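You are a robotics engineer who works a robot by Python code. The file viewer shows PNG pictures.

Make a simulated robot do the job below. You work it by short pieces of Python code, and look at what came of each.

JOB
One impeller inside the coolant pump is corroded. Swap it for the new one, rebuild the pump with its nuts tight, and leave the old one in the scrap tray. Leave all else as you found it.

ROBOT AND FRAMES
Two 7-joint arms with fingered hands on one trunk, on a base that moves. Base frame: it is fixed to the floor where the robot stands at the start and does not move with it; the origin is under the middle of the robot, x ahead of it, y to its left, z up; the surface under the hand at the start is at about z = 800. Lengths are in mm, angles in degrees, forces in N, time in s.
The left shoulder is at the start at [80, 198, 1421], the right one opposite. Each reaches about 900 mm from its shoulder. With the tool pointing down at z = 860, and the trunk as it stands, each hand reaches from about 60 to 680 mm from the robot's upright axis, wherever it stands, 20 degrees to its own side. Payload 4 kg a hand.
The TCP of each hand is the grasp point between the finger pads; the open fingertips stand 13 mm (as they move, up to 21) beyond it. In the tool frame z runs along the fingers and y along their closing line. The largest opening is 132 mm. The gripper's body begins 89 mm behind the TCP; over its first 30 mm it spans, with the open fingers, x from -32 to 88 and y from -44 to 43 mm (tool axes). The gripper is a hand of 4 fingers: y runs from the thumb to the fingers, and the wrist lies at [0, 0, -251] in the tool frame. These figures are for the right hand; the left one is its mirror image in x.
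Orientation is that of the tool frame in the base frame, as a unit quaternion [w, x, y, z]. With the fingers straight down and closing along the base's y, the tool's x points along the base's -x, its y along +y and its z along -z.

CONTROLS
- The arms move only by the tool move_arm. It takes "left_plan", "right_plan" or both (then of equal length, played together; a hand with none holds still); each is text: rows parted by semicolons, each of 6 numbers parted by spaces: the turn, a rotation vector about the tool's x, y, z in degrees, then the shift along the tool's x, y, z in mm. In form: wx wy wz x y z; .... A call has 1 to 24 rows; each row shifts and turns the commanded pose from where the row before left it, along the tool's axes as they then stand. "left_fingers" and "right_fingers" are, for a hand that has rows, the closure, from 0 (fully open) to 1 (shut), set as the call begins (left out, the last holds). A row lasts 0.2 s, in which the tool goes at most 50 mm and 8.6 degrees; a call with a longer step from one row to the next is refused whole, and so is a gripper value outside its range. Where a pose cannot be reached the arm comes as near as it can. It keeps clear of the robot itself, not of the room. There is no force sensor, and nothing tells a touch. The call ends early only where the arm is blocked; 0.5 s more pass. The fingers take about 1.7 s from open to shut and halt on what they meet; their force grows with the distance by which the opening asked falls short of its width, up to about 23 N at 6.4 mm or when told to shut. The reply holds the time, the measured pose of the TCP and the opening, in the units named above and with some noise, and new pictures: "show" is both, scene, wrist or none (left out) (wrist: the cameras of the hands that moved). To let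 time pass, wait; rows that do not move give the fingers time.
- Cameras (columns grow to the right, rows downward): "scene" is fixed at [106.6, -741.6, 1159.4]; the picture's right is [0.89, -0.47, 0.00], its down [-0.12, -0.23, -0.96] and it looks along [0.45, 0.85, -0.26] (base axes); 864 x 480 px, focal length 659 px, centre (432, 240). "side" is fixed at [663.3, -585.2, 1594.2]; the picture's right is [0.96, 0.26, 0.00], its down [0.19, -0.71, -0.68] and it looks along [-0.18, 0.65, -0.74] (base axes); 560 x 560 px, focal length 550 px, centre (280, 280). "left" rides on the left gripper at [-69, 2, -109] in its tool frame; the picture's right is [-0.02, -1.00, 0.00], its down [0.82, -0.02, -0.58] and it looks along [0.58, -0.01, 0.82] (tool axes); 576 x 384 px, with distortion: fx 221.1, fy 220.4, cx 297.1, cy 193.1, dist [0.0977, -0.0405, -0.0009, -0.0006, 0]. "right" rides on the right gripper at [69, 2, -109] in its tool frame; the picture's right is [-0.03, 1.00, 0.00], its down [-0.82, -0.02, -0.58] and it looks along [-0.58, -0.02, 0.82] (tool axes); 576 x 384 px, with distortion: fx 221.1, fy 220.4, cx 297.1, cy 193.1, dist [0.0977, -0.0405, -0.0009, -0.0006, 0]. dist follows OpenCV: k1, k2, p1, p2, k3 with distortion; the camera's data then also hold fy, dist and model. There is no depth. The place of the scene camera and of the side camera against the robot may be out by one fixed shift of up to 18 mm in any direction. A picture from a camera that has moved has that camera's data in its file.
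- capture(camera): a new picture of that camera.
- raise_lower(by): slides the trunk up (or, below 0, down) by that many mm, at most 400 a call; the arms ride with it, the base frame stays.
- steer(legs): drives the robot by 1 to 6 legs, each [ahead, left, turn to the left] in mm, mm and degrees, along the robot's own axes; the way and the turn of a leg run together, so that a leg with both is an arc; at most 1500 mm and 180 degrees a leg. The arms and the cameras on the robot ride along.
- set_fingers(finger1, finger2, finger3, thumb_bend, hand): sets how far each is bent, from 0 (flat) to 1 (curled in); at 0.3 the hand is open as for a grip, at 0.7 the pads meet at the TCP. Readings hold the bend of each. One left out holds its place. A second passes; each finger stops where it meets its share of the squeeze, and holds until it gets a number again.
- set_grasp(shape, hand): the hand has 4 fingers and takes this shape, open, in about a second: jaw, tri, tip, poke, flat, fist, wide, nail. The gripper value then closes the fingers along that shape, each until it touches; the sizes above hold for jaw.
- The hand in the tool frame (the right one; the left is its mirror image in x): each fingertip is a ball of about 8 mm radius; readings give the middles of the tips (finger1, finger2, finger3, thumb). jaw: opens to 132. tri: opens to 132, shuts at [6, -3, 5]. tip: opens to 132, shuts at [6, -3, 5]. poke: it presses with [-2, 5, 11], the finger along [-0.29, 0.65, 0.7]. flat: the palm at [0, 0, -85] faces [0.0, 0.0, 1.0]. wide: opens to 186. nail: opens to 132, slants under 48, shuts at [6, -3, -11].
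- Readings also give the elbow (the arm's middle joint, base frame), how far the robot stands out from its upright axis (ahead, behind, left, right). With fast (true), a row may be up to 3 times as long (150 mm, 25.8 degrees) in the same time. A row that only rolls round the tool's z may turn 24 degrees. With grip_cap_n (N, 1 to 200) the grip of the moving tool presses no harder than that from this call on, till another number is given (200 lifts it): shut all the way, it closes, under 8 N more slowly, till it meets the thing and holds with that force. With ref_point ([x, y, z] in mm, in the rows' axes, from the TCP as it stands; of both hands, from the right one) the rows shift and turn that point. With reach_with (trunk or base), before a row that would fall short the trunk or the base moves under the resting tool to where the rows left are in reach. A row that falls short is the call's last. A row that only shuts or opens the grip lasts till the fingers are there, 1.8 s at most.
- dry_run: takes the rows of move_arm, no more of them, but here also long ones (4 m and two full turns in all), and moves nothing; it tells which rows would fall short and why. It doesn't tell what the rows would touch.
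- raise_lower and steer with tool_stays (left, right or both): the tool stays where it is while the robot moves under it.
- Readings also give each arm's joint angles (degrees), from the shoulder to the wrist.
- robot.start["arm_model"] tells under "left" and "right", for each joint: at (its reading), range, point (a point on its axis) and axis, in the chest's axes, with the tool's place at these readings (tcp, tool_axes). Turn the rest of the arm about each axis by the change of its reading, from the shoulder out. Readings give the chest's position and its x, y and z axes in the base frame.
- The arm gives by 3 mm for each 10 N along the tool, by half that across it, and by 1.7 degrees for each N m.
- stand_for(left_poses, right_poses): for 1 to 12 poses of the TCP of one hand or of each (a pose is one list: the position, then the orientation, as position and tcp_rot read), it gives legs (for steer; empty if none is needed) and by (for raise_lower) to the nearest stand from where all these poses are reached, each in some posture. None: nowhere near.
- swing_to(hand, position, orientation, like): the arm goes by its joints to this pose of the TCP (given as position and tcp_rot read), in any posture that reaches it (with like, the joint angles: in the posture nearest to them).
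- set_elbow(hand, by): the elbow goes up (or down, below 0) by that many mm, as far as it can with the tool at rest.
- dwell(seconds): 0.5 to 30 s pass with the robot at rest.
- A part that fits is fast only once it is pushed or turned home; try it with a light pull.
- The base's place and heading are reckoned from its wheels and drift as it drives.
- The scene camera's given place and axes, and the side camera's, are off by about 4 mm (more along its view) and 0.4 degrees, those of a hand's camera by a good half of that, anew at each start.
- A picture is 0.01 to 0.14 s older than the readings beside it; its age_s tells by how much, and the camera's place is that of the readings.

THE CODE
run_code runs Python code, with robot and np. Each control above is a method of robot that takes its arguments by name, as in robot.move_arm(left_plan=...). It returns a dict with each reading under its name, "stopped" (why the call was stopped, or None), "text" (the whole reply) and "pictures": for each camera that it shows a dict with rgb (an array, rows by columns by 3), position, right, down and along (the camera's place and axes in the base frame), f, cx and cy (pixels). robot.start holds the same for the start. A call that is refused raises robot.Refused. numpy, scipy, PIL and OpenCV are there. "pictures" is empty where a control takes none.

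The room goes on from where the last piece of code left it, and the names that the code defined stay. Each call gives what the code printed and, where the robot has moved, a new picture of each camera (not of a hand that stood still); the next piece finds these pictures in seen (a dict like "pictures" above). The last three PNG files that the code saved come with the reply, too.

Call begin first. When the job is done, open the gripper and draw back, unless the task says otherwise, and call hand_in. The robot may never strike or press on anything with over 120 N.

Request:
begin()

```text
The code runs in /workdir/runs/start0.
time: 0.0
left_position: [336.0, 314.6, 986.8]
left_tcp_rot: [0.0, 0.0, 1.0, 0.001]
left_opening: 131.7
left_shape: jaw
left_bend: [0.3, 0.3, 0.3, 0.3]
left_fingertips: [[-17.3, 74.2, 5.3], [18.6, 73.9, 4.2], [17.7, -74.3, 4.9], [-17.9, -73.3, 5.1]]
left_joint angles: [24.5, -40.1, 60.5, 93.5, 62.4, -150.7, 127.8]
left_elbow: [66.1, 189.2, 1146.9]
right_position: [635.6, -41.5, 1099.5]
right_tcp_rot: [-0.001, 0.0, 1.0, 0.001]
right_opening: 131.6
right_shape: jaw
right_bend: [0.3, 0.3, 0.3, 0.3]
right_fingertips: [[18.0, 74.2, 4.6], [-18.0, 73.3, 5.9], [-18.0, -73.7, 5.5], [17.6, -74.4, 5.3]]
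right_joint angles: [-15.6, 57.5, -11.9, 72.6, 105.3, 164.4, 30.9]
right_elbow: [356.4, -121.2, 1238.2]
trunk travel left (down, up): [-831.0, 9.0]
robot x, y, heading: [1.8, -4.4, -0.1]
stands out: [695.0, 275.0, 397.0, 280.0]
chest position: [2.2, 1.0, 1420.1]
chest axes: [[1.0, 0.0, -0.0023], [0.0, 1.0, -0.0007], [0.0023, 0.0007, 1.0]]
at 0 s; pictures: scene, right, left, side
```

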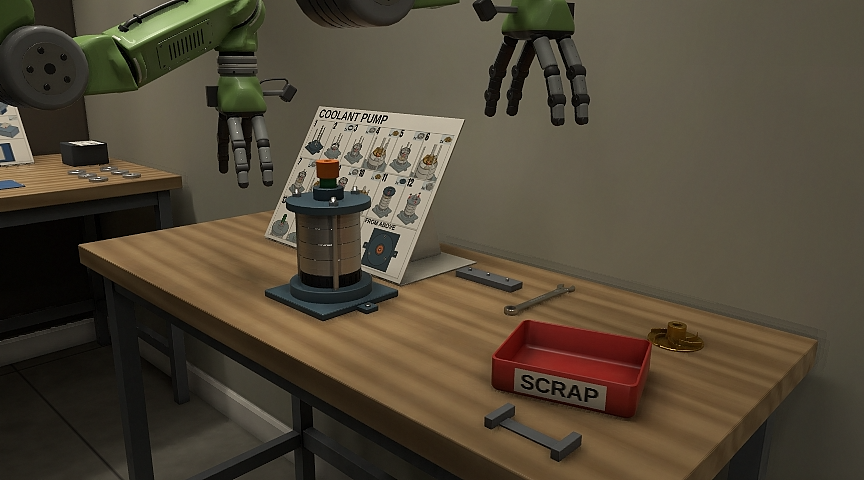

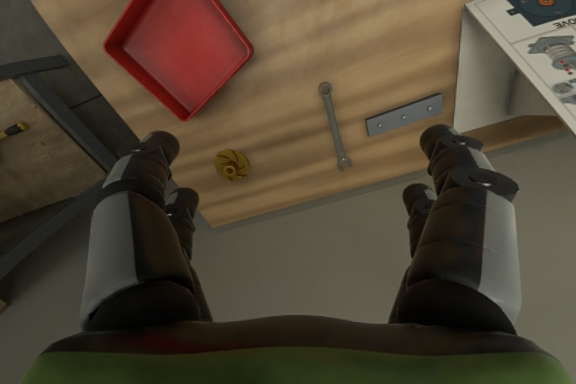

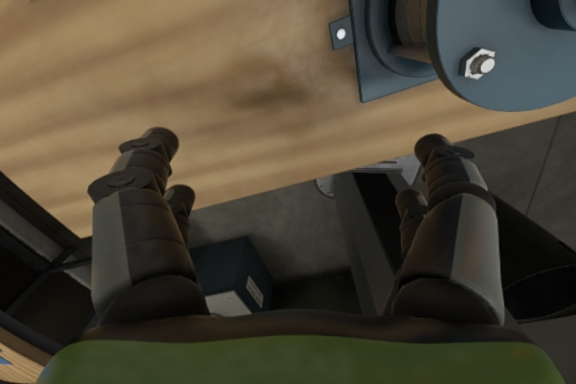

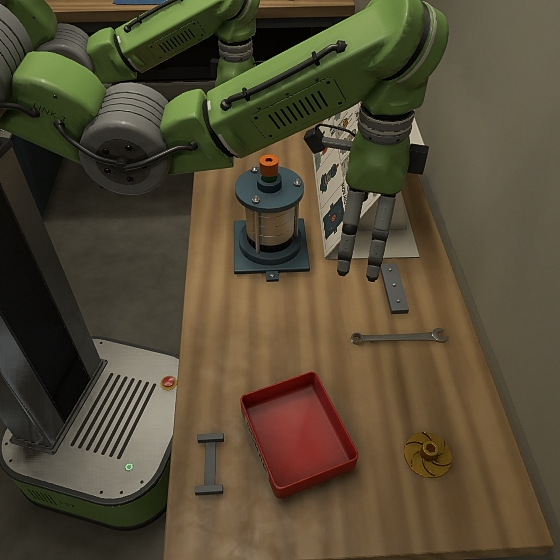

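```python
import numpy as np, cv2, json
from PIL import Image
print(robot.start.keys())
P=robot.start['pictures']
for k,v in P.items():
    print(k,{kk:(vv if kk!='rgb' else vv.shape) for kk,vv in v.items()})
def crop(img,x0,y0,x1,y1,s,name):
    im=Image.fromarray(np.asarray(img).astype(np.uint8)).crop((x0,y0,x1,y1)).resize((int((x1-x0)*s),int((y1-y0)*s)),Image.BICUBIC)
    im.save(name)
crop(P['scene']['rgb'],250,90,490,330,4,'a.png')
crop(P['side']['rgb'],200,120,460,360,4,'b.png')
print(json.dumps(robot.start['arm_model']))
```

```text
dict_keys(['stopped', 'text', 'time', 'left_position', 'left_tcp_rot', 'left_opening', 'left_shape', 'left_bend', 'left_fingertips', 'left_joint angles', 'left_elbow', 'right_position', 'right_tcp_rot', 'right_opening', 'right_shape', 'right_bend', 'right_fingertips', 'right_joint angles', 'right_elbow', 'trunk travel left (down, up)', 'robot x, y, heading', 'stands out', 'chest position', 'chest axes', 'pictures', 'arm_model'])
scene {'position': array([ 106.6, -741.6, 1159.4]), 'right': array([ 0.885 , -0.4655,  0.    ]), 'down': array([-0.1232, -0.2343, -0.9643]), 'along': array([ 0.4489,  0.8535, -0.2647]), 'f': 659.4, 'cx': 432.0, 'cy': 240.0, 'age_s': 0.063, 'rgb': (480, 864, 3)}
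right {'position': array([ 565.5,  -40.8, 1208.7]), 'right': array([ 2.350e-02,  9.998e-01, -3.000e-04]), 'down': array([ 0.8163, -0.019 ,  0.5774]), 'along': array([ 0.5772, -0.0138, -0.8165]), 'f': 221.1, 'cx': 297.1, 'cy': 193.1, 'fy': 220.4, 'dist': array([ 0.0977, -0.0405, -0.0009, -0.0006,  0.    ]), 'model': 'radial', 'age_s': 0.05, 'rgb': (384, 576, 3)}
left {'position': array([ 405.4,  314.2, 1096.3]), 'right': array([ 2.480e-02, -9.997e-01, -7.000e-04]), 'down': array([-0.8157, -0.0206,  0.578 ]), 'along': array([-0.5778, -0.0137, -0.816 ]), 'f': 221.1, 'cx': 297.1, 'cy': 193.1, 'fy': 220.4, 'dist': array([ 0.0977, -0.0405, -0.0009, -0.0006,  0.    ]), 'model': 'radial', 'age_s': 0.029, 'rgb': (384, 576, 3)}
side {'position': array([ 663.3, -585.2, 1594.2]), 'right': array([0.965 , 0.2624, 0.    ]), 'down': array([ 0.1933, -0.7109, -0.6762]), 'along': array([-0.1774,  0.6525, -0.7367]), 'f': 550.5, 'cx': 280.0, 'cy': 280.0, 'age_s': 0.043, 'rgb': (560, 560, 3)}
{"left": {"at": [24.48, -40.05, 60.54, 93.51, 62.36, -150.67, 127.85], "range": [[-107.0, 107.0], [-66.0, 124.0], [-26.0, 95.0], [2.0, 147.0], [-164.0, 164.0], [-164.0, 164.0], [-172.0, 172.0]], "point": [[76.5, 196.5, 100.5], [76.7, 196.6, 0.4], [-21.3, 151.9, -128.4], [63.2, 190.3, -272.8], [157.7, 233.4, -265.8], [330.0, 311.9, -181.0], [330.4, 312.0, -251.0]], "axis": [[-0.0023, -0.0007, 1.0], [0.4144, -0.9101, 0.0004], [0.4144, -0.9101, 0.0004], [0.4144, -0.9101, 0.0004], [-0.8305, -0.3783, -0.4088], [-0.5344, -0.6846, 0.4957], [-0.0052, -0.0025, 1.0]], "slides": [false, false, false, false, false, false, false], "tcp": [331.3, 312.5, -432.3], "tool_axes": [[-1.0, 0.0007, -0.0052], [0.0007, 1.0, 0.0025], [0.0052, 0.0025, -1.0]]}, "right": {"at": [-15.62, 57.54, -11.86, 72.57, 105.27, 164.43, 30.91],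 "range": [[-107.0, 107.0], [-66.0, 124.0], [-26.0, 95.0], [2.0, 147.0], [-164.0, 164.0], [-164.0, 164.0], [-172.0, 172.0]], "point": [[76.5, -198.5, 100.2], [76.7, -198.5, 0.2], [213.4, -160.3, -89.6], [353.6, -121.1, -180.8], [452.8, -93.3, -166.1], [628.6, -44.2, -67.4], [628.8, -44.1, -137.4]], "axis": [[0.0023, 0.0007, -1.0], [0.2692, -0.9631, 0.0], [0.2692, -0.9631, 0.0], [0.2692, -0.9631, 0.0], [0.8472, 0.2368, 0.4755], [0.7449, 0.4451, -0.4971], [0.0037, 0.0008, -1.0]], "slides": [false, false, false, false, false, false, false], "tcp": [629.5, -44.0, -318.8], "tool_axes": [[-1.0, 0.0001, -0.0037], [0.0001, 1.0, 0.0008], [0.0037, 0.0008, -1.0]]}}
at 0 s; pictures: a.png, b.png
```

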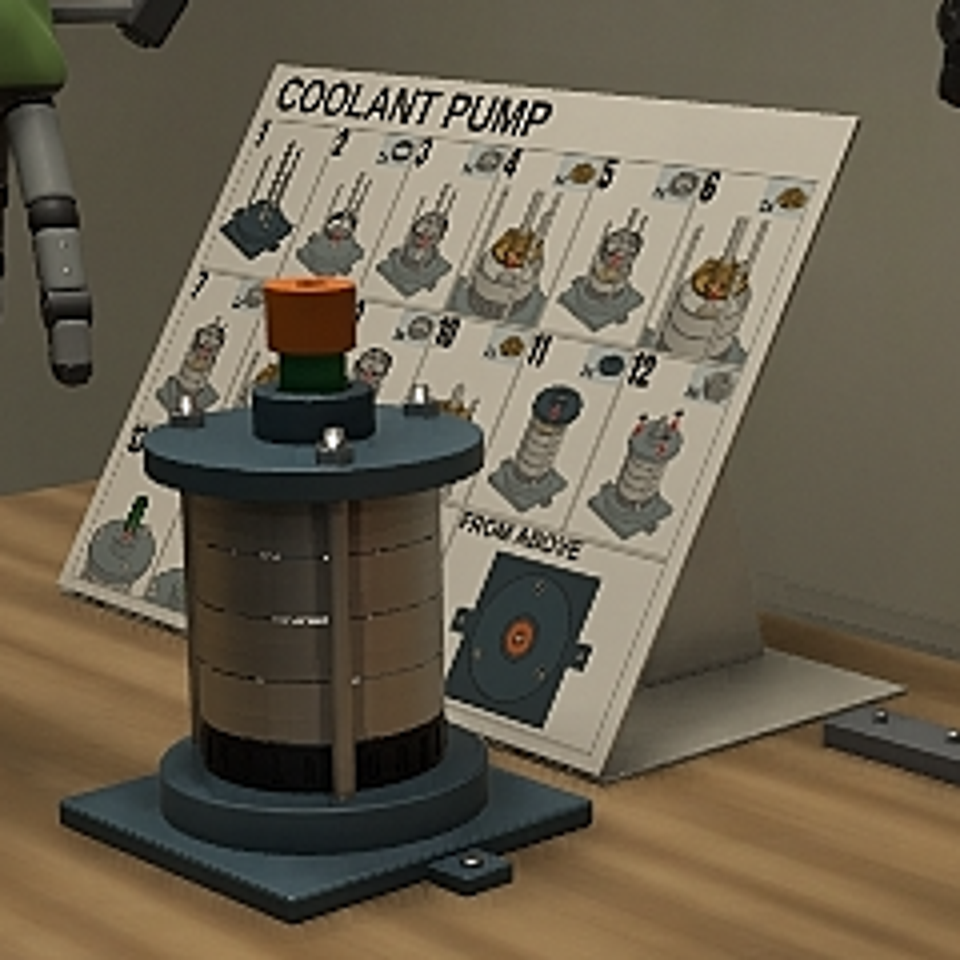

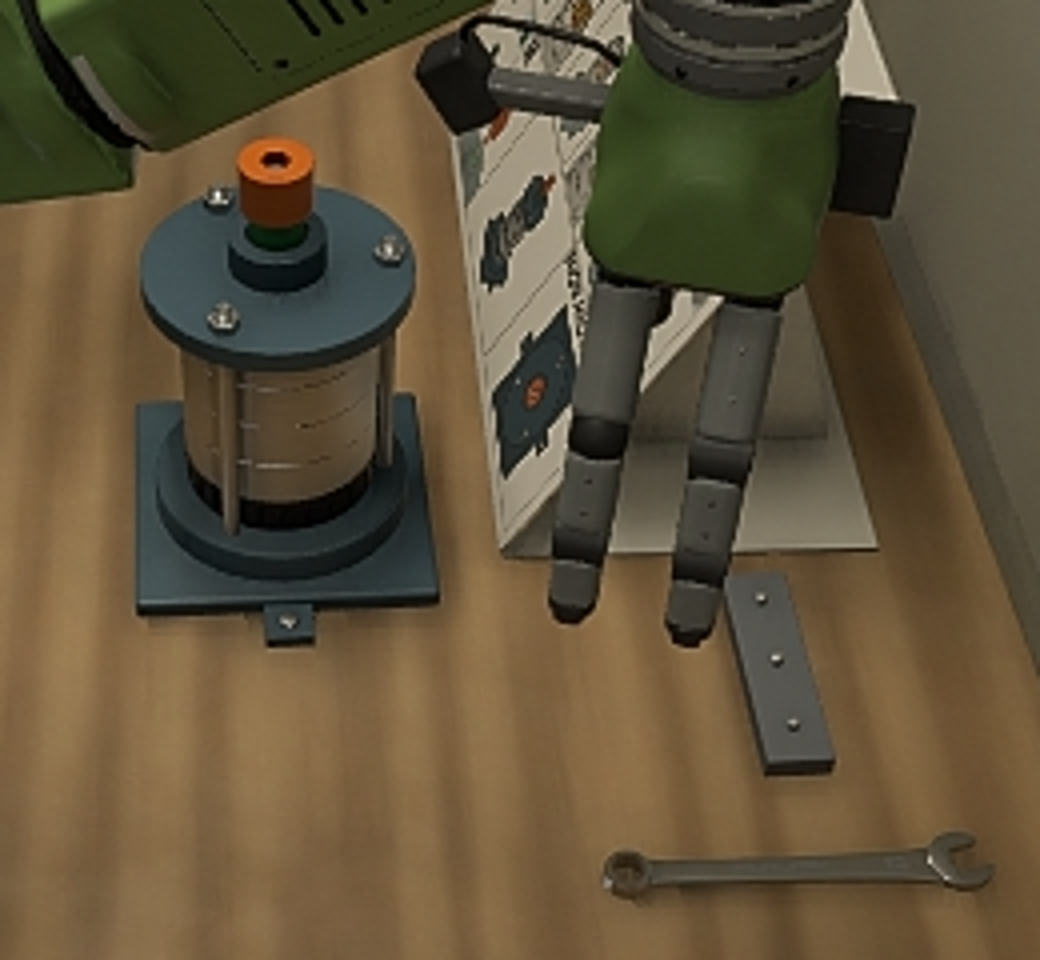

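```python
import time
src = r'''
import numpy as np, cv2, time, datetime
from PIL import Image, ImageDraw
from scipy.spatial.transform import Rotation as Rot
np.set_printoptions(precision=2, suppress=True, linewidth=160)
def q2R(q): return Rot.from_quat([q[1],q[2],q[3],q[0]]).as_matrix()
def R2q(R):
    q=Rot.from_matrix(R).as_quat(); return [float(q[3]),float(q[0]),float(q[1]),float(q[2])]
def Rz(a): return Rot.from_euler('z',a,degrees=True).as_matrix()
def Ry(a): return Rot.from_euler('y',a,degrees=True).as_matrix()
def Rx(a): return Rot.from_euler('x',a,degrees=True).as_matrix()
R0=np.array([[-1.,0,0],[0,1,0],[0,0,-1]])
def down(yaw): return Rz(yaw)@R0
def camK(c): return np.array([[c['f'],0,c['cx']],[0,c.get('fy',c['f']),c['cy']],[0,0,1.]])
def camR(c):
    M=np.array([c['right'],c['down'],c['along']],float)
    u,s,vt=np.linalg.svd(M); return u@vt
def camD(c): return np.array(c['dist'],float) if 'dist' in c else np.zeros(5)
def proj(c,X):
    X=np.atleast_2d(np.array(X,float)); Y=(X-np.array(c['position']))@camR(c).T
    x=Y[:,0]/Y[:,2]; y=Y[:,1]/Y[:,2]; k1,k2,p1,p2,k3=camD(c); r2=x*x+y*y
    d=1+k1*r2+k2*r2**2+k3*r2**3
    xd=x*d+2*p1*x*y+p2*(r2+2*x*x); yd=y*d+p1*(r2+2*y*y)+2*p2*x*y
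    return np.stack([c['f']*xd+c['cx'],c.get('fy',c['f'])*yd+c['cy']],1)
def rays(c,uv):
    uv=np.atleast_2d(np.array(uv,float))
    xd=(uv[:,0]-c['cx'])/c['f']; yd=(uv[:,1]-c['cy'])/c.get('fy',c['f'])
    k1,k2,p1,p2,k3=camD(c); x=xd.copy(); y=yd.copy()
    for i in range(30):
        r2=x*x+y*y; d=1+k1*r2+k2*r2**2+k3*r2**3
        x=(xd-(2*p1*x*y+p2*(r2+2*x*x)))/d; y=(yd-(p1*(r2+2*y*y)+2*p2*x*y))/d
    D=np.stack([x,y,np.ones_like(x)],1)@camR(c)
    return D/np.linalg.norm(D,axis=1)[:,None]
def onz(c,uv,z):
    D=rays(c,uv); p=np.array(c['position'],float)
    X=p+D*((z-p[2])/D[:,2])[:,None]
    return X[0] if np.ndim(uv)==1 else X
def tri(obs):
    A=np.zeros((3,3)); b=np.zeros(3)
    for c,uv in obs:
        d=rays(c,uv)[0]; M=np.eye(3)-np.outer(d,d); A+=M; b+=M@np.array(c['position'])
    X=np.linalg.solve(A,b)
    return X,[proj(c,X)[0]-np.array(uv) for c,uv in obs]
def crop(img,x0,y0,x1,y1,s,name,grid=0,gain=1.0,gamma=1.0,pts=None):
    if isinstance(img,dict): img=img['rgb']
    a=np.asarray(img).astype(float)
    a=np.clip(255*(a*gain/255)**gamma,0,255).astype(np.uint8)
    im=Image.fromarray(a).crop((x0,y0,x1,y1)).resize((int((x1-x0)*s),int((y1-y0)*s)),Image.BICUBIC)
    d=ImageDraw.Draw(im)
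    if grid:
        for x in range((x0//grid+1)*grid,x1,grid):
            d.line([((x-x0+.5)*s,0),((x-x0+.5)*s,8)],fill=(255,255,0)); d.text(((x-x0+.5)*s+2,8),str(x),fill=(255,255,0))
            for y in range((y0//grid+1)*grid,y1,grid):
                X,Y=(x-x0+.5)*s,(y-y0+.5)*s
                d.line([(X-2,Y),(X+2,Y)],fill=(0,255,255)); d.line([(X,Y-2),(X,Y+2)],fill=(0,255,255))
        for y in range((y0//grid+1)*grid,y1,grid):
            d.line([(0,(y-y0+.5)*s),(8,(y-y0+.5)*s)],fill=(255,255,0)); d.text((10,(y-y0+.5)*s-5),str(y),fill=(255,255,0))
    if pts is not None:
        for p in np.atleast_2d(pts):
            X,Y=(p[0]-x0+.5)*s,(p[1]-y0+.5)*s
            d.ellipse([X-1,Y-1,X+1,Y+1],fill=(255,0,0))
    if name: im.save(name)
    return im
def ortho(c,cx,cy,z,half,s,name=None,grid=10,gain=1.0,gamma=1.0,pts=None):
    # top view of plane z: picture right = base +x, picture up = base +y
    n=int(2*half*s); u=(np.arange(n)+.5)/s-half
    X,Y=np.meshgrid(cx+u,cy-u)
    uv=proj(c,np.stack([X.ravel(),Y.ravel(),np.full(X.size,z)],1)).astype(np.float32)
    a=cv2.remap(np.asarray(c['rgb']).astype(np.uint8),uv[:,0].reshape(n,n),uv[:,1].reshape(n,n),cv2.INTER_CUBIC)
    a=np.clip(255*(a.astype(float)*gain/255)**gamma,0,255).astype(np.uint8)
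    im=Image.fromarray(a); d=ImageDraw.Draw(im)
    if grid:
        xs=np.arange(np.ceil((cx-half)/grid)*grid,cx+half,grid); ys=np.arange(np.ceil((cy-half)/grid)*grid,cy+half,grid)
        for x in xs:
            px=(x-cx+half)*s; d.text((px+2,2),'%g'%x,fill=(255,255,0)); d.line([(px,0),(px,8)],fill=(255,255,0))
            for y in ys:
                py=(cy+half-y)*s; d.line([(px-2,py),(px+2,py)],fill=(0,255,255)); d.line([(px,py-2),(px,py+2)],fill=(0,255,255))
        for y in ys:
            py=(cy+half-y)*s; d.text((10,py-5),'%g'%y,fill=(255,255,0)); d.line([(0,py),(8,py)],fill=(255,255,0))
    if pts is not None:
        for p in np.atleast_2d(pts):
            px=(p[0]-cx+half)*s; py=(cy+half-p[1])*s; d.ellipse([px-1,py-1,px+1,py+1],fill=(255,0,0))
    if name: im.save(name)
    return im
def hcat(ims,name):
    W=sum(i.width for i in ims); H=max(i.height for i in ims); o=Image.new('RGB',(W,H)); x=0
    for i in ims: o.paste(i,(x,0)); x+=i.width
    if name: o.save(name)
    return o
def vcat(ims,name):
    W=max(i.width for i in ims); H=sum(i.height for i in ims); o=Image.new('RGB',(W,H)); x=0
    for i in ims: o.paste(i,(0,x)); x+=i.height
    if name: o.save(name)
    return o
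def circ(cx,cy,z,r,n=72):
    t=np.linspace(0,2*np.pi,n,endpoint=False); return np.stack([cx+r*np.cos(t),cy+r*np.sin(t),np.full(n,z)],1)
'''
open('geo.py','w').write(src); exec(src)
S0=P['scene']; D0=P['side']
for nm,a,b in [('orange top',(327.5,161),(268.7,160)),('nut near',(333,200),(255.5,199)),('nut right',(355,189),(297,182)),('nut left',(296,191),(254,169)),('tab bolt',(368,305),(272,275.5)),('imp',(678,325),(431,448)),('ring',(510,310),(356.5,338.5)),('board corner',(401,284),(325.5,258))]:
    print(nm,*tri([(S0,a),(D0,b)]))
for uv in [(165,559),(192,180),(555,540),(420,130)]: print(uv,onz(D0,uv,800))
for uv in [(79,246),(816,340),(272,212)]: print(uv,onz(S0,uv,800))
ortho(D0,550,0,800,500,1.0,'a.png',grid=100)
ortho(S0,550,0,800,500,1.0,'b.png',grid=100)
```

```text
orange top [ 427.25  206.84 1011.73] [array([-0.29, -0.27]), array([0.17, 0.28])]
nut near [416.14 154.78 961.99] [array([0.18, 0.16]), array([-0.1 , -0.16])]
nut right [476.45 222.95 961.39] [array([-0.02, -0.02]), array([0.01, 0.02])]
nut left [386.93 239.91 962.75] [array([0.44, 0.39]), array([-0.25, -0.4 ])]
tab bolt [453.92 123.58 803.28] [array([0.4 , 0.32]), array([-0.18, -0.34])]
imp [ 784.21 -165.11  814.  ] [array([0.15, 0.08]), array([-0.05, -0.14])]
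ring [640.26  20.7  796.87] [array([0.54, 0.38]), array([-0.22, -0.5 ])]
board corner [545.09 203.14 797.85] [array([-0.03, -0.02]), array([0.01, 0.02])]
(165, 559) [ 456.53 -410.52  800.  ]
(192, 180) [188.78 371.78 800.  ]
(555, 540) [ 961.05 -248.42  800.  ]
(420, 130) [685.32 727.22 800.  ]
(79, 246) [ 72.41 704.65 800.  ]
(816, 340) [ 933.61 -263.33  800.  ]
(272, 212) [491.08 826.61 800.  ]
at 0 s; pictures: a.png, b.png
```

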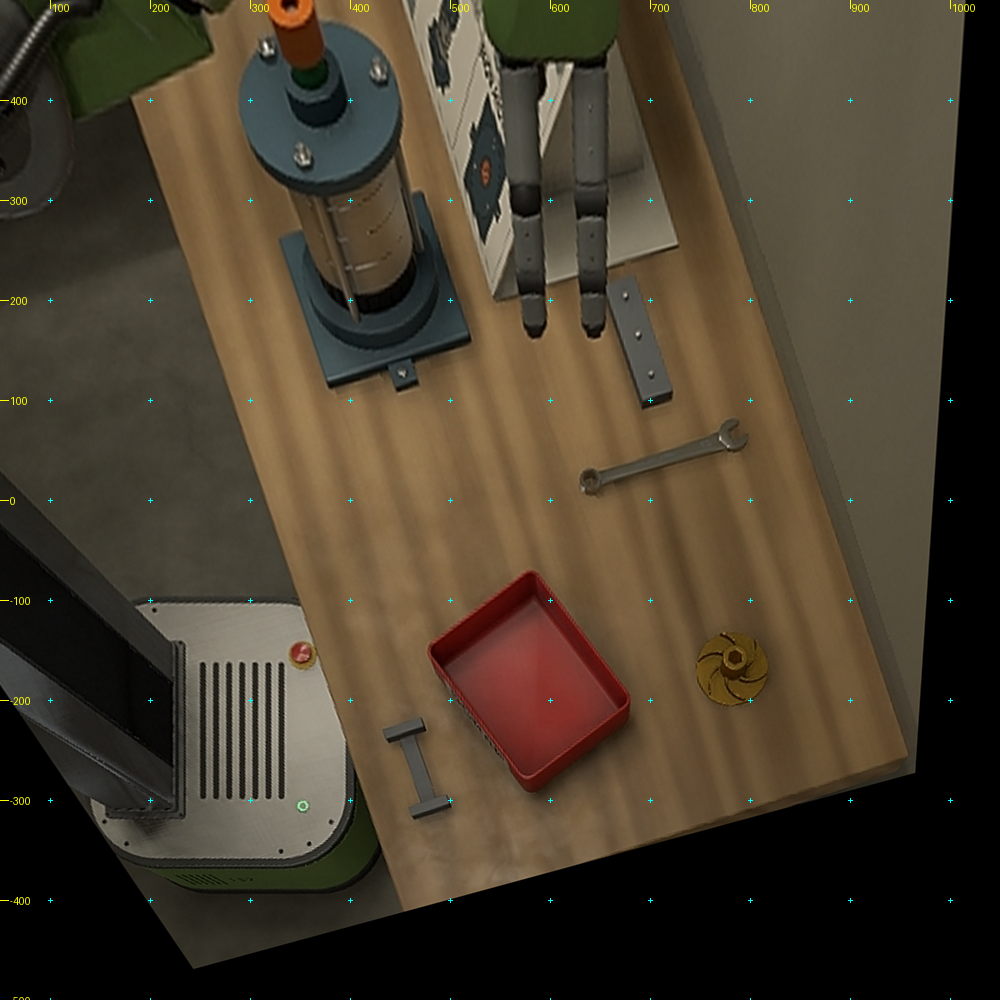

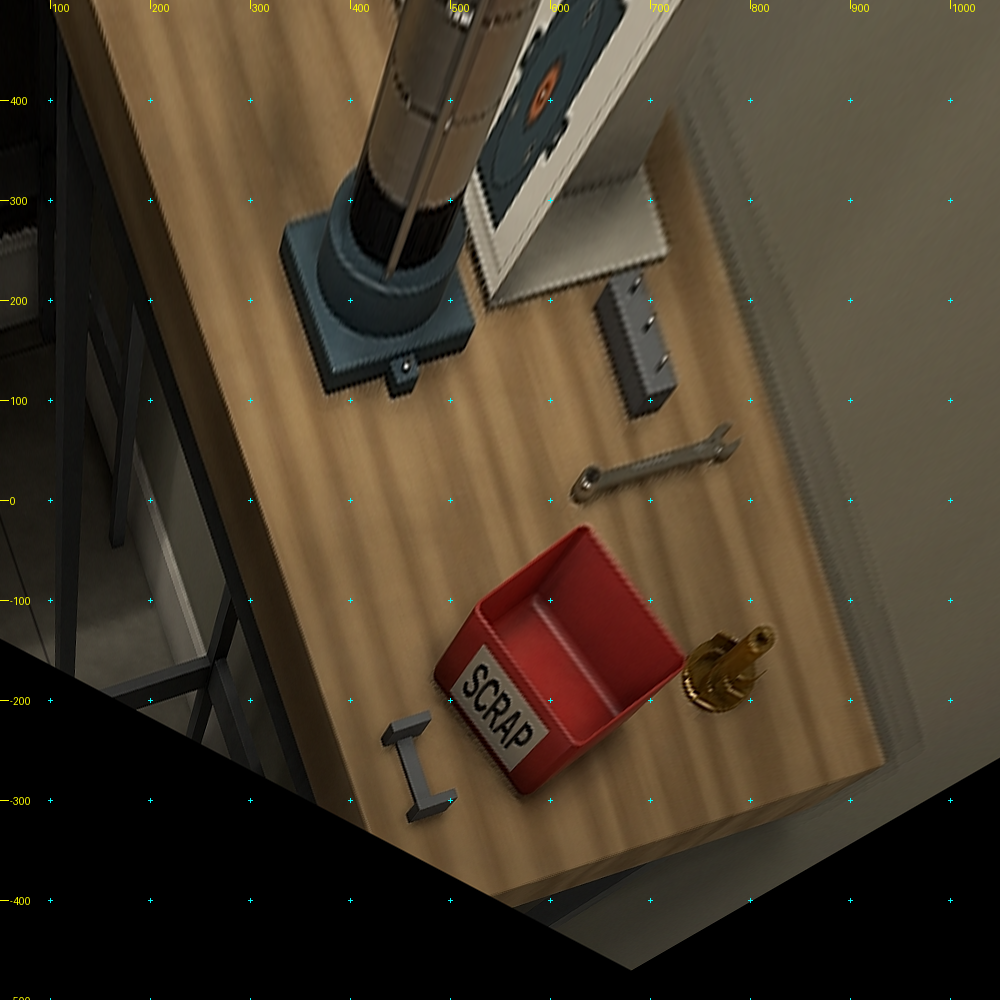

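```python
src2 = r'''
from scipy.optimize import least_squares
AM=robot.start['arm_model']
def fk_chest(hand,q):
    m=AM[hand]; T=np.eye(4); pts=[]
    for i in range(7):
        a=np.array(m['axis'][i]); a=a/np.linalg.norm(a); p=np.array(m['point'][i])
        pts.append(T[:3,:3]@p+T[:3,3])
        Rm=Rot.from_rotvec(a*np.radians(q[i]-m['at'][i])).as_matrix()
        Ti=np.eye(4); Ti[:3,:3]=Rm; Ti[:3,3]=p-Rm@p; T=T@Ti
    return T[:3,:3]@np.array(m['tcp'])+T[:3,3], T[:3,:3]@np.array(m['tool_axes']).T, np.array(pts)
def fk(hand,q,chest=None):
    cp,cR=chest if chest is not None else (np.array(LAST['chest position']),np.array(LAST['chest axes']).T)
    p,R,pts=fk_chest(hand,q); return cp+cR@p,cR@R,pts@cR.T+cp
def ik(hand,p,R,q0=None,chest=None,w=0.002):
    m=AM[hand]; lo,hi=np.array(m['range']).T
    if q0 is None: q0=LAST[hand+'_joint angles']
    q0=np.clip(np.array(q0,float),lo+.01,hi-.01)
    def f(q):
        pp,RR,_=fk(hand,q,chest)
        return np.r_[pp-p,Rot.from_matrix(RR@R.T).as_rotvec()*200,w*(q-q0)]
    s=least_squares(f,q0,bounds=(lo,hi)); return s.x,np.linalg.norm(s.fun[:3]),np.degrees(np.linalg.norm(s.fun[3:6])/200)
def meas(hand,r=None):
    r=r or LAST; return np.array(r[hand+'_position'],float),q2R(r[hand+'_tcp_rot'])
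def upd(r):
    global LAST
    if 'left_position' in r or 'right_position' in r:
        LAST={**LAST,**r}
    return r
def yaw_of(R):
    M=R@R0.T; return np.degrees(np.arctan2(M[1,0]-M[0,1],M[0,0]+M[1,1]))
def st(hand,r=None):
    r=r or LAST; p,R=meas(hand,r); cp,cR=CMD[hand]
    print(hand,'t=%.1f'%r['time'],'p',p,'yaw %.1f'%yaw_of(R),'z-ax',np.round(R[:,2],3).tolist(),'err',p-cp,np.degrees(Rot.from_matrix(R@cR.T).as_rotvec()),'open',r[hand+'_opening'],'q',np.round(r[hand+'_joint angles']).astype(int).tolist(),'STOP: '+str(r['stopped']) if r.get('stopped') else '')
def rows_from(p,R,poses):
    rows=[]
    for p1,R1 in poses:
        w=np.degrees(Rot.from_matrix(R.T@R1).as_rotvec()); d=R.T@(np.array(p1)-p)
        rows.append(np.r_[w,d]); p,R=np.array(p1,float),R1
    return rows
def txt(rows): return '; '.join(' '.join('%.4f'%v for v in r) for r in rows)
def interp(p,R,p1,R1,step=30,astep=7,nmin=1):
    p1=np.array(p1,float); w=Rot.from_matrix(R.T@R1).as_rotvec()
    n=max(nmin,int(np.ceil(np.linalg.norm(p1-p)/step-1e-9)),int(np.ceil(np.degrees(np.linalg.norm(w))/astep-1e-9)))
    return [(p+(p1-p)*(i/n),R@Rot.from_rotvec(w*i/n).as_matrix()) for i in range(1,n+1)]
class Short(Exception): pass
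def play(hand,poses,fingers=None,cap=None,show=None,verbose=True,tol=6,**kw):
    r=None
    for i in range(0,len(poses),24):
        ch=poses[i:i+24]; rows=rows_from(*CMD[hand],ch)
        a={hand+'_plan':txt(rows)}
        if fingers is not None and i==0: a[hand+'_fingers']=float(fingers)
        if cap is not None and i==0: a['grip_cap_n']=cap
        if show and i+24>=len(poses): a['show']=show
        r=upd(robot.move_arm(**a,**kw)); CMD[hand]=(np.array(ch[-1][0],float),ch[-1][1])
        LOG.append((hand,CMD[hand],meas(hand)))
        e=np.linalg.norm(meas(hand)[0]-CMD[hand][0])
        if r.get('stopped') or e>tol:
            st(hand); print(r['text']); raise Short(str(r.get('stopped')))
    if verbose: st(hand)
    return r
def go(hand,p=None,R=None,step=30,astep=7,nmin=1,**kw):
    p0,R_=CMD[hand]
    if p is None: p=p0
    if R is None: R=R_
    if np.isscalar(R): R=down(R)
    return play(hand,interp(p0,R_,p,R,step,astep,nmin),**kw)
def path(hand,way,step=30,astep=7):
    p0,R_=CMD[hand]; out=[]
    for w in way:
        p,R=w[0],w[1]
        if p is None: p=p0
        if R is None: R=R_
        if np.isscalar(R): R=down(R)
        out+=interp(p0,R_,p,R,w[2] if len(w)>2 else step,astep); p0,R_=np.array(p,float),R
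    return out
def rel(hand,d,**kw): return go(hand,CMD[hand][0]+np.array(d,float),**kw)
def grip(hand,c,cap=None,n=1,**kw): return play(hand,[CMD[hand]]*n,fingers=c,cap=cap,**kw)
def dry(hand,poses):
    r=robot.dry_run(**{hand+'_plan':txt(rows_from(*CMD[hand],poses))}); print(r['text']); return r
def cap_(cam):
    r=robot.capture(camera=cam); upd(r); return r['pictures'][cam]
def sync(hand,n=4):
    ps=[];Rs=[]
    for i in range(n):
        r=upd(robot.dwell(seconds=0.5)); p,R=meas(hand); ps.append(p); Rs.append(R)
    CMD[hand]=(np.mean(ps,0),Rot.from_matrix(np.array(Rs)).mean().as_matrix())
'''
open('mot.py','w').write(src2); exec(src2)
LAST=dict(robot.start); LOG=[]
CMD={h:meas(h) for h in ('left','right')}
for i in range(5):
    r=upd(robot.dwell(seconds=0.5)); st('left'); st('right')
r=robot.capture(camera='left'); print(r.keys()); print(r['text'])
for h in ('left','right'): print(fk(h,LAST[h+'_joint angles']))
```

```text
left t=0.5 p [335.7 314.8 987.2] yaw 0.0 z-ax [0.0, 0.0, -1.0] err [-0.3  0.2  0.4] [-0.11  0.    0.  ] open 131.7 q [25, -40, 61, 93, 62, -151, 128] 
right t=0.5 p [ 635.7  -41.8 1099.2] yaw 0.0 z-ax [-0.002, 0.0, -1.0] err [ 0.1 -0.3 -0.3] [-0.11 -0.    0.  ] open 131.6 q [-16, 58, -12, 72, 105, 164, 31] 
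left t=1.0 p [335.7 314.8 987.2] yaw 0.0 z-ax [0.0, 0.0, -1.0] err [-0.3  0.2  0.4] [-0.11  0.    0.  ] open 131.7 q [25, -40, 61, 93, 62, -151, 128] 
right t=1.0 p [ 635.7  -41.8 1099.3] yaw 0.0 z-ax [-0.002, 0.0, -1.0] err [ 0.1 -0.3 -0.2] [-0.11 -0.    0.  ] open 131.6 q [-16, 58, -12, 72, 105, 164, 31] 
left t=1.5 p [335.7 314.8 987.2] yaw 0.0 z-ax [0.0, 0.0, -1.0] err [-0.3  0.2  0.4] [-0.11  0.    0.  ] open 131.7 q [25, -40, 61, 93, 62, -151, 128] 
right t=1.5 p [ 635.7  -41.8 1099.3] yaw 0.0 z-ax [-0.002, 0.0, -1.0] err [ 0.1 -0.3 -0.2] [-0.11 -0.    0.  ] open 131.6 q [-16, 58, -12, 72, 105, 164, 31] 
left t=2.0 p [335.7 314.8 987.2] yaw 0.0 z-ax [0.0, 0.0, -1.0] err [-0.3  0.2  0.4] [-0.11  0.    0.  ] open 131.7 q [25, -40, 61, 93, 62, -151, 128] 
right t=2.0 p [ 635.7  -41.8 1099.3] yaw 0.0 z-ax [-0.002, 0.0, -1.0] err [ 0.1 -0.3 -0.2] [-0.11 -0.    0.  ] open 131.6 q [-16, 58, -12, 72, 105, 164, 31] 
left t=2.5 p [335.7 314.8 987.2] yaw 0.0 z-ax [0.0, 0.0, -1.0] err [-0.3  0.2  0.4] [-0.11  0.    0.  ] open 131.7 q [25, -40, 61, 93, 62, -151, 128] 
right t=2.5 p [ 635.7  -41.8 1099.3] yaw 0.0 z-ax [-0.002, 0.0, -1.0] err [ 0.1 -0.3 -0.2] [-0.11 -0.    0.  ] open 131.6 q [-16, 58, -12, 72, 105, 164, 31] 
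dict_keys(['stopped', 'text', 'taken', 'pictures'])
taken
(array([332.26, 313.59, 987.09]), array([[-1., -0.,  0.],
       [-0.,  1.,  0.],
       [-0.,  0., -1.]]), array([[  78.93,  197.57, 1520.29],
       [  78.9 ,  197.6 , 1420.19],
       [ -19.4 ,  152.56, 1291.74],
       [  64.94,  191.15, 1147.29],
       [ 159.36,  234.45, 1154.05],
       [ 331.69,  313.37, 1238.39],
       [ 331.89,  313.36, 1168.39]]))
(array([ 631.14,  -43.35, 1099.83]), array([[-1., -0.,  0.],
       [-0.,  1.,  0.],
       [-0.,  0., -1.]]), array([[  78.93, -197.43, 1520.26],
       [  78.9 , -197.5 , 1420.26],
       [ 215.5 , -159.38, 1330.27],
       [ 355.53, -120.29, 1238.77],
       [ 454.79,  -92.51, 1253.13],
       [ 630.92,  -43.38, 1351.23],
       [ 630.93,  -43.33, 1281.23]]))
at 3 s; pictures: scene, side
```

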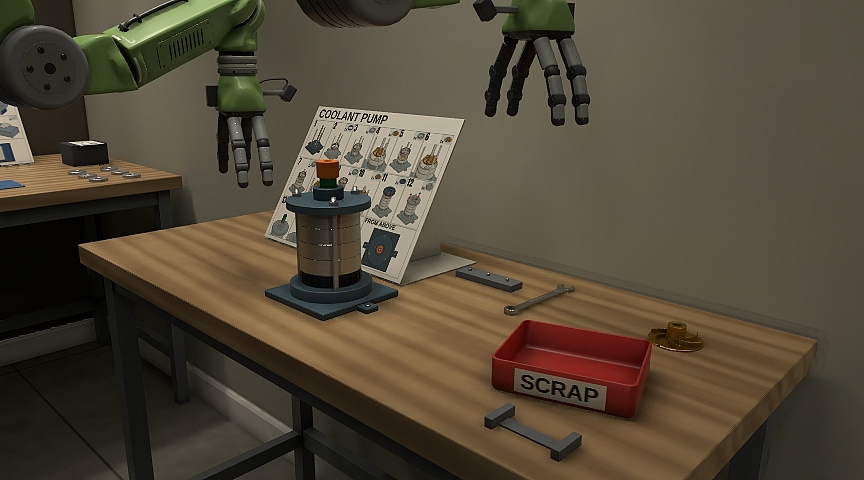

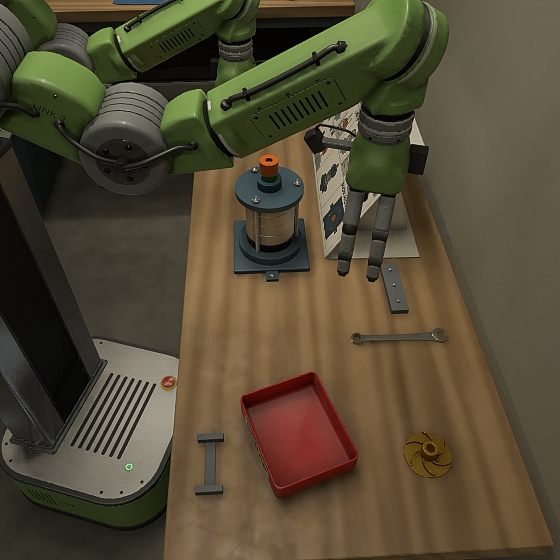

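```python
BL=onz(S0,(265,237),797); BR=np.array([545,203,797.]); print(BL)
u=(BL-BR)/np.linalg.norm(BL-BR); print(u,np.linalg.norm(BL-BR),np.degrees(np.arctan2(u[1],u[0]))-90)
def onplane(c,uv,p0,n):
    d=rays(c,uv)[0]; p=np.array(c['position']); return p+d*((p0-p)@n)/(d@n)
TR=onplane(S0,(464,119),BR,u); TL=onplane(S0,(319,106),BL,u); print(TR,TL)
v=(TR-BR); print(np.linalg.norm(v)); v/=np.linalg.norm(v); nB=np.cross(u,v); print(v,nB)
CAMOFF={'left':np.array([-69,2,-109.]),'right':np.array([69,2,-109.])}
for h in ('left','right'):
    c=P[h]; p,R=meas(h,robot.start); print(h,R.T@(c['position']-p), np.round(camR(c)@R,4))
Rv=Rz(19)@Ry(-25)@down(180)
print(Rv)
for p in [(330,330,1060),(380,350,1030)]:
    print(ik('left',np.array(p),Rv,[24,-40,60,93,62,-150,-50]))
```

```text
[420.26 612.13 797.  ]
[-0.29  0.96  0.  ] 427.7229873423177 16.955666247380904
[ 688.45  246.73 1060.15] [ 565.98  656.56 1061.41]
302.88341884792015
[0.47 0.14 0.87] [ 0.83  0.25 -0.5 ]
left [ -69.4    -0.18 -109.5 ] [[-0.02 -1.   -0.  ]
 [ 0.82 -0.02 -0.58]
 [ 0.58 -0.02  0.82]]
right [  70.32    0.92 -109.06] [[-0.02  1.    0.  ]
 [-0.82 -0.02 -0.58]
 [-0.58 -0.02  0.82]]
[[ 0.86  0.33  0.4 ]
 [ 0.3  -0.95  0.14]
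 [ 0.42 -0.   -0.91]]
(array([  33.02,  -48.58,   48.41,  125.42,   50.31, -125.76,  -57.3 ]), np.float64(7.02745944562388e-05), np.float64(4.280120426719595e-05))
(array([  30.44,  -40.06,   48.69,  112.46,   45.17, -118.97,  -59.53]), np.float64(5.7790114250287034e-05), np.float64(3.8908070644120085e-05))
at 3 s; pictures: none, as the robot has not moved
```

```python
go('left',[310,360,1060])
ps=path('left',[([310,380,1060],-80),([330,390,1060],-163)])
r=dry('left',ps[:24])
play('left',ps)
Rv=Rz(17)@Ry(-25)@down(180)
go('left',[430,400,1040],Rv)
c=cap_('left'); crop(c,0,0,576,384,2.5,'a.png',gain=1.3)
```

```text
left t=4.0 p [ 327.9  330.5 1010.8] yaw 0.0 z-ax [0.0, 0.0, -1.0] err [ 17.9 -29.5 -49.2] [-0.11  0.    0.  ] open 131.7 q [28, -43, 68, 91, 67, -156, 129] STOP: stopped in row 3 (left hand): the arm was blocked (arm near the robot's body); the commanded pose is now the measured one
time: 4.0
left_position: [327.9, 330.5, 1010.8]
left_tcp_rot: [0.0, 0.0, 1.0, 0.0]
left_opening: 131.7
left_shape: jaw
left_bend: [0.3, 0.3, 0.3, 0.3]
left_fingertips: [[-17.3, 74.2, 5.3], [18.6, 73.9, 4.2], [17.7, -74.3, 4.9], [-17.9, -73.3, 5.1]]
left_joint angles: [28.4, -43.4, 68.2, 91.1, 67.0, -156.0, 128.6]
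left_elbow: [66.6, 190.0, 1163.5]
left hand out of reach, approached as far as the arm can: row 2 (row 2: the arm would meet the robot's body; short by 31.0 mm and 0.0 degrees)
right_position: [635.6, -41.8, 1099.3]
right_tcp_rot: [-0.001, 0.0, 1.0, 0.0]
right_opening: 131.6
right_shape: jaw
right_bend: [0.3, 0.3, 0.3, 0.3]
right_fingertips: [[18.0, 74.2, 4.6], [-18.0, 73.3, 5.9], [-18.0, -73.7, 5.5], [17.6, -74.4, 5.3]]
right_joint angles: [-15.6, 57.6, -11.9, 72.5, 105.4, 164.3, 31.0]
right_elbow: [357.9, -118.6, 1239.2]
left joints allow a turn about the tool's z of: [300.0, 0.0]
trunk travel left (down, up): [-831.0, 9.0]
robot x, y, heading: [1.8, -4.4, -0.1]
stands out: [695.0, 275.0, 414.0, 280.0]
chest position: [2.1, 1.1, 1420.1]
chest axes: [[1.0, 0.0, -0.0022], [0.0, 1.0, -0.0007], [0.0022, 0.0007, 1.0]]
stopped in row 3 (left hand): the arm was blocked (arm near the robot's body); the commanded pose is now the measured one
Traceback (most recent call last):
  File "code5", line 2, in <module>
    go('left',[310,360,1060])
    ~~^^^^^^^^^^^^^^^^^^^^^^^
Short: stopped in row 3 (left hand): the arm was blocked (arm near the robot's body); the commanded pose is now the measured one
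at 4 s; pictures: scene, left, side
```

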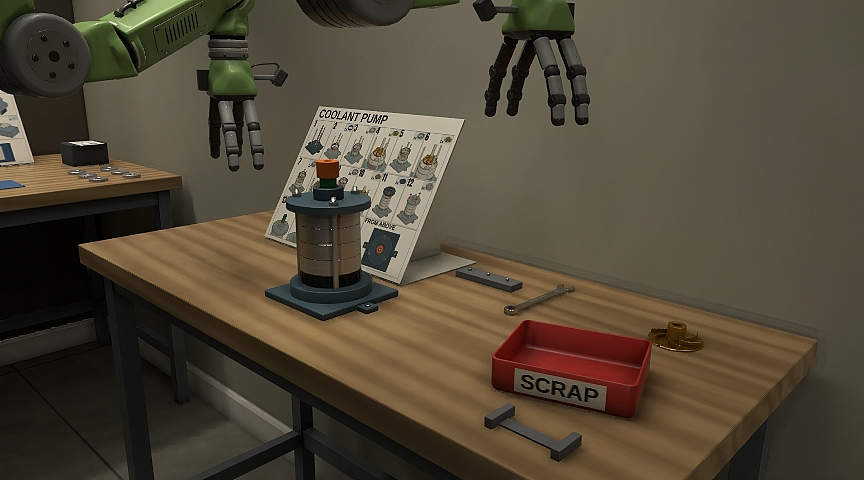

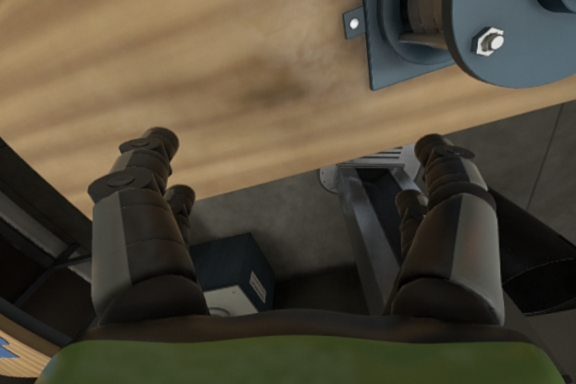

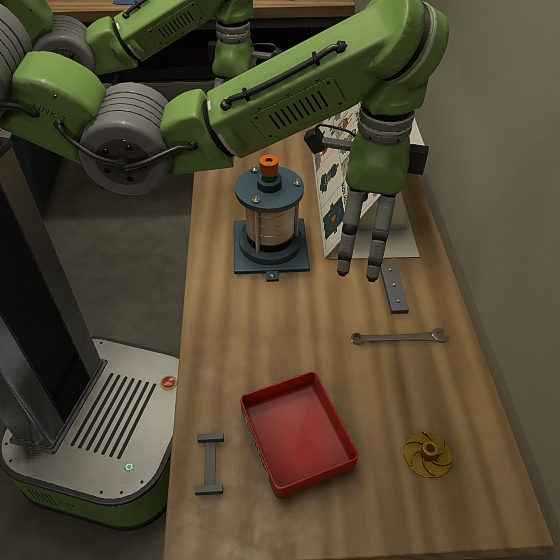

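```python
src3=r'''
def play(hand,poses,fingers=None,cap=None,show=None,verbose=True,tol=6,check=True,**kw):
    r=None
    for i in range(0,len(poses),24):
        ch=poses[i:i+24]; rows=rows_from(*CMD[hand],ch)
        a={hand+'_plan':txt(rows)}
        if check and sum(np.linalg.norm(x[3:])+3*np.linalg.norm(x[:3]) for x in rows)>25:
            d=robot.dry_run(**a)
            if not dry_ok(d): print(d['text']); raise Short('dry run')
        if fingers is not None and i==0: a[hand+'_fingers']=float(fingers)
        if cap is not None and i==0: a['grip_cap_n']=cap
        if show and i+24>=len(poses): a['show']=show
        r=upd(robot.move_arm(**a,**kw)); CMD[hand]=(np.array(ch[-1][0],float),ch[-1][1])
        LOG.append((hand,CMD[hand],meas(hand)))
        e=np.linalg.norm(meas(hand)[0]-CMD[hand][0])
        if r.get('stopped') or e>tol:
            st(hand); print(r['text'])
            if 'commanded pose is now the measured' in r['text']: CMD[hand]=meas(hand)
            raise Short(str(r.get('stopped')))
    if verbose: st(hand)
    return r
'''
exec(src3)
CMD['left']=meas('left')
d=dry('left',path('left',[([380,400,1020],0)])); print({k:v for k,v in d.items()})
d=dry('left',path('left',[([310,360,1060],0)])); print({k:v for k,v in d.items()})
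for rad in range(250,750,50):
    out=[]
    for z in range(800,1200,40):
        best=None
        for q0 in ([0,-40,60,93,62,-150,100],[0,57,-12,72,105,-160,100],[0,10,-20,120,90,-160,100]):
            q,e,ea=ik('left',np.array([79+rad,197,z]),down(-90),q0)
            if e<0.5 and ea<0.2: best=q;break
        out.append('  ok ' if best is not None else '  -- ')
    print(rad,''.join(out))
print('   ',''.join('%5d'%z for z in range(800,1200,40)))
```

```text
every row is in reach
left fingertips at the last pose, as now bent (base frame): [[398.0, 474.0, 1015.0], [362.0, 474.0, 1015.0], [362.0, 326.0, 1015.0], [398.0, 326.0, 1015.0]]
{'stopped': None, 'text': 'every row is in reach\nleft fingertips at the last pose, as now bent (base frame): [[398.0, 474.0, 1015.0], [362.0, 474.0, 1015.0], [362.0, 326.0, 1015.0], [398.0, 326.0, 1015.0]]', 'every row is in reach': '', 'left fingertips at the last pose, as now bent (base frame)': [[398.0, 474.0, 1015.0], [362.0, 474.0, 1015.0], [362.0, 326.0, 1015.0], [398.0, 326.0, 1015.0]], 'pictures': {}}
left hand would fall short: row 1, 2, 3 (row 1: the arm would meet the robot's body; short by 19.0 mm and 0.0 degrees; no clear posture reaches the last pose from here; it does with the base -100.0 mm ahead and 0.0 to the left; it does with the tool turned by [11.0, -11.0, 0.0] degrees about the base axes; with reach_with the robot looks for a place from which the rows are in reach)
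left fingertips at the last pose, as now bent (base frame): [[327.0, 434.0, 1055.0], [291.0, 434.0, 1055.0], [291.0, 286.0, 1054.0], [327.0, 286.0, 1055.0]]
{'stopped': None, 'text': "left hand would fall short: row 1, 2, 3 (row 1: the arm would meet the robot's body; short by 19.0 mm and 0.0 degrees; no clear posture reaches the last pose from here; it does with the base -100.0 mm ahead and 0.0 to the left; it does with the tool turned by [11.0, -11.0, 0.0] degrees about the base axes; with reach_with the robot looks for a place from which the rows are in reach)\nleft fingertips at the last pose, as now bent (base frame): [[327.0, 434.0, 1055.0], [291.0, 434.0, 1055.0], [291.0, 286.0, 1054.0], [327.0, 286.0, 1055.0]]", 'left hand would fall short': "row 1, 2, 3 (row 1: the arm would meet the robot's body; short by 19.0 mm and 0.0 degrees; no clear posture reaches the last pose from here; it does with the base -100.0 mm ahead and 0.0 to the left; it does with the tool turned by [11.0, -11.0, 0.0] degrees about the base axes; with reach_with the robot looks for a place from which the rows are in reach)", 'left fingertips at the last pose, as now bent (base frame)': [[327.0, 434.0, 1055.0], [291.0, 434.0, 1055.0], [291.0, 286.0, 1054.0], [327.0, 286.0, 1055.0]], 'pictures': {}}
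250   ok   ok   ok   ok   ok   ok   ok   ok   --   -- 
300   ok   ok   ok   ok   ok   ok   ok   ok   --   -- 
350   ok   ok   ok   ok   ok   ok   ok   ok   --   -- 
400   ok   ok   ok   ok   ok   ok   ok   ok   --   -- 
450   ok   ok   ok   ok   ok   ok   ok   ok   ok   ok 
500   ok   ok   ok   ok   ok   ok   ok   ok   ok   ok 
550   --   ok   ok   ok   ok   ok   ok   ok   ok   ok 
600   --   --   --   --   ok   ok   ok   ok   ok   ok 
650   --   --   --   --   --   --   --   --   --   -- 
700   --   --   --   --   --   --   --   --   --   -- 
      800  840  880  920  960 1000 1040 1080 1120 1160
at 4 s; pictures: scene, side
```

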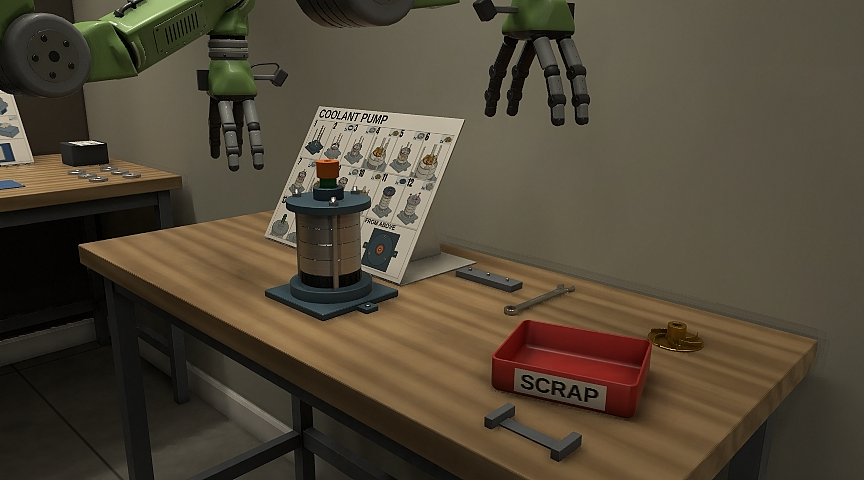

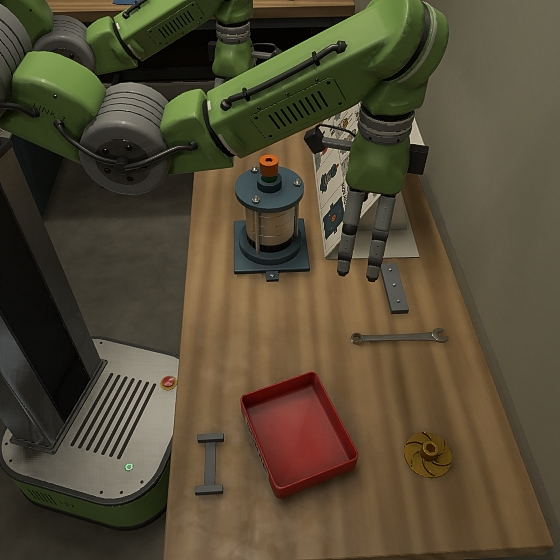

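```python
exec("def dry_ok(d): return d['text'].startswith('every row is in reach')")
go('left',[385,400,1020])
go('left',R=-80); go('left',R=-163)
Rv=Rz(17)@Ry(-25)@down(180)
go('left',[450,400,1020],Rv)
c=cap_('left'); crop(c,0,0,576,384,2.5,'a.png',gain=1.3)
```

```text
left t=5.3 p [ 386.4  401.8 1020. ] yaw 0.0 z-ax [-0.002, 0.0, -1.0] err [1.4 1.8 0. ] [0.   0.11 0.  ] open 131.7 q [34, -29, 78, 64, 60, -148, 116] 
left t=8.0 p [ 384.2  400.1 1019.5] yaw -79.9 z-ax [-0.007, 0.001, -1.0] err [-0.8  0.1 -0.5] [0.05 0.41 0.07] open 131.7 q [34, -28, 76, 65, 60, -148, 36] 
left t=10.8 p [ 383.9  400.3 1018.8] yaw -163.4 z-ax [-0.002, 0.002, -1.0] err [-1.1  0.3 -1.2] [ 0.1   0.13 -0.45] open 131.7 q [34, -28, 73, 68, 61, -149, -46] 
left t=12.2 p [ 449.4  400.4 1018.1] yaw -163.1 z-ax [0.408, 0.126, -0.904] err [-0.6  0.4 -1.9] [ 0.18 -0.21 -0.12] open 131.7 q [33, -28, 53, 92, 44, -113, -67]
at 12 s; pictures: scene, left, side, a.png
```

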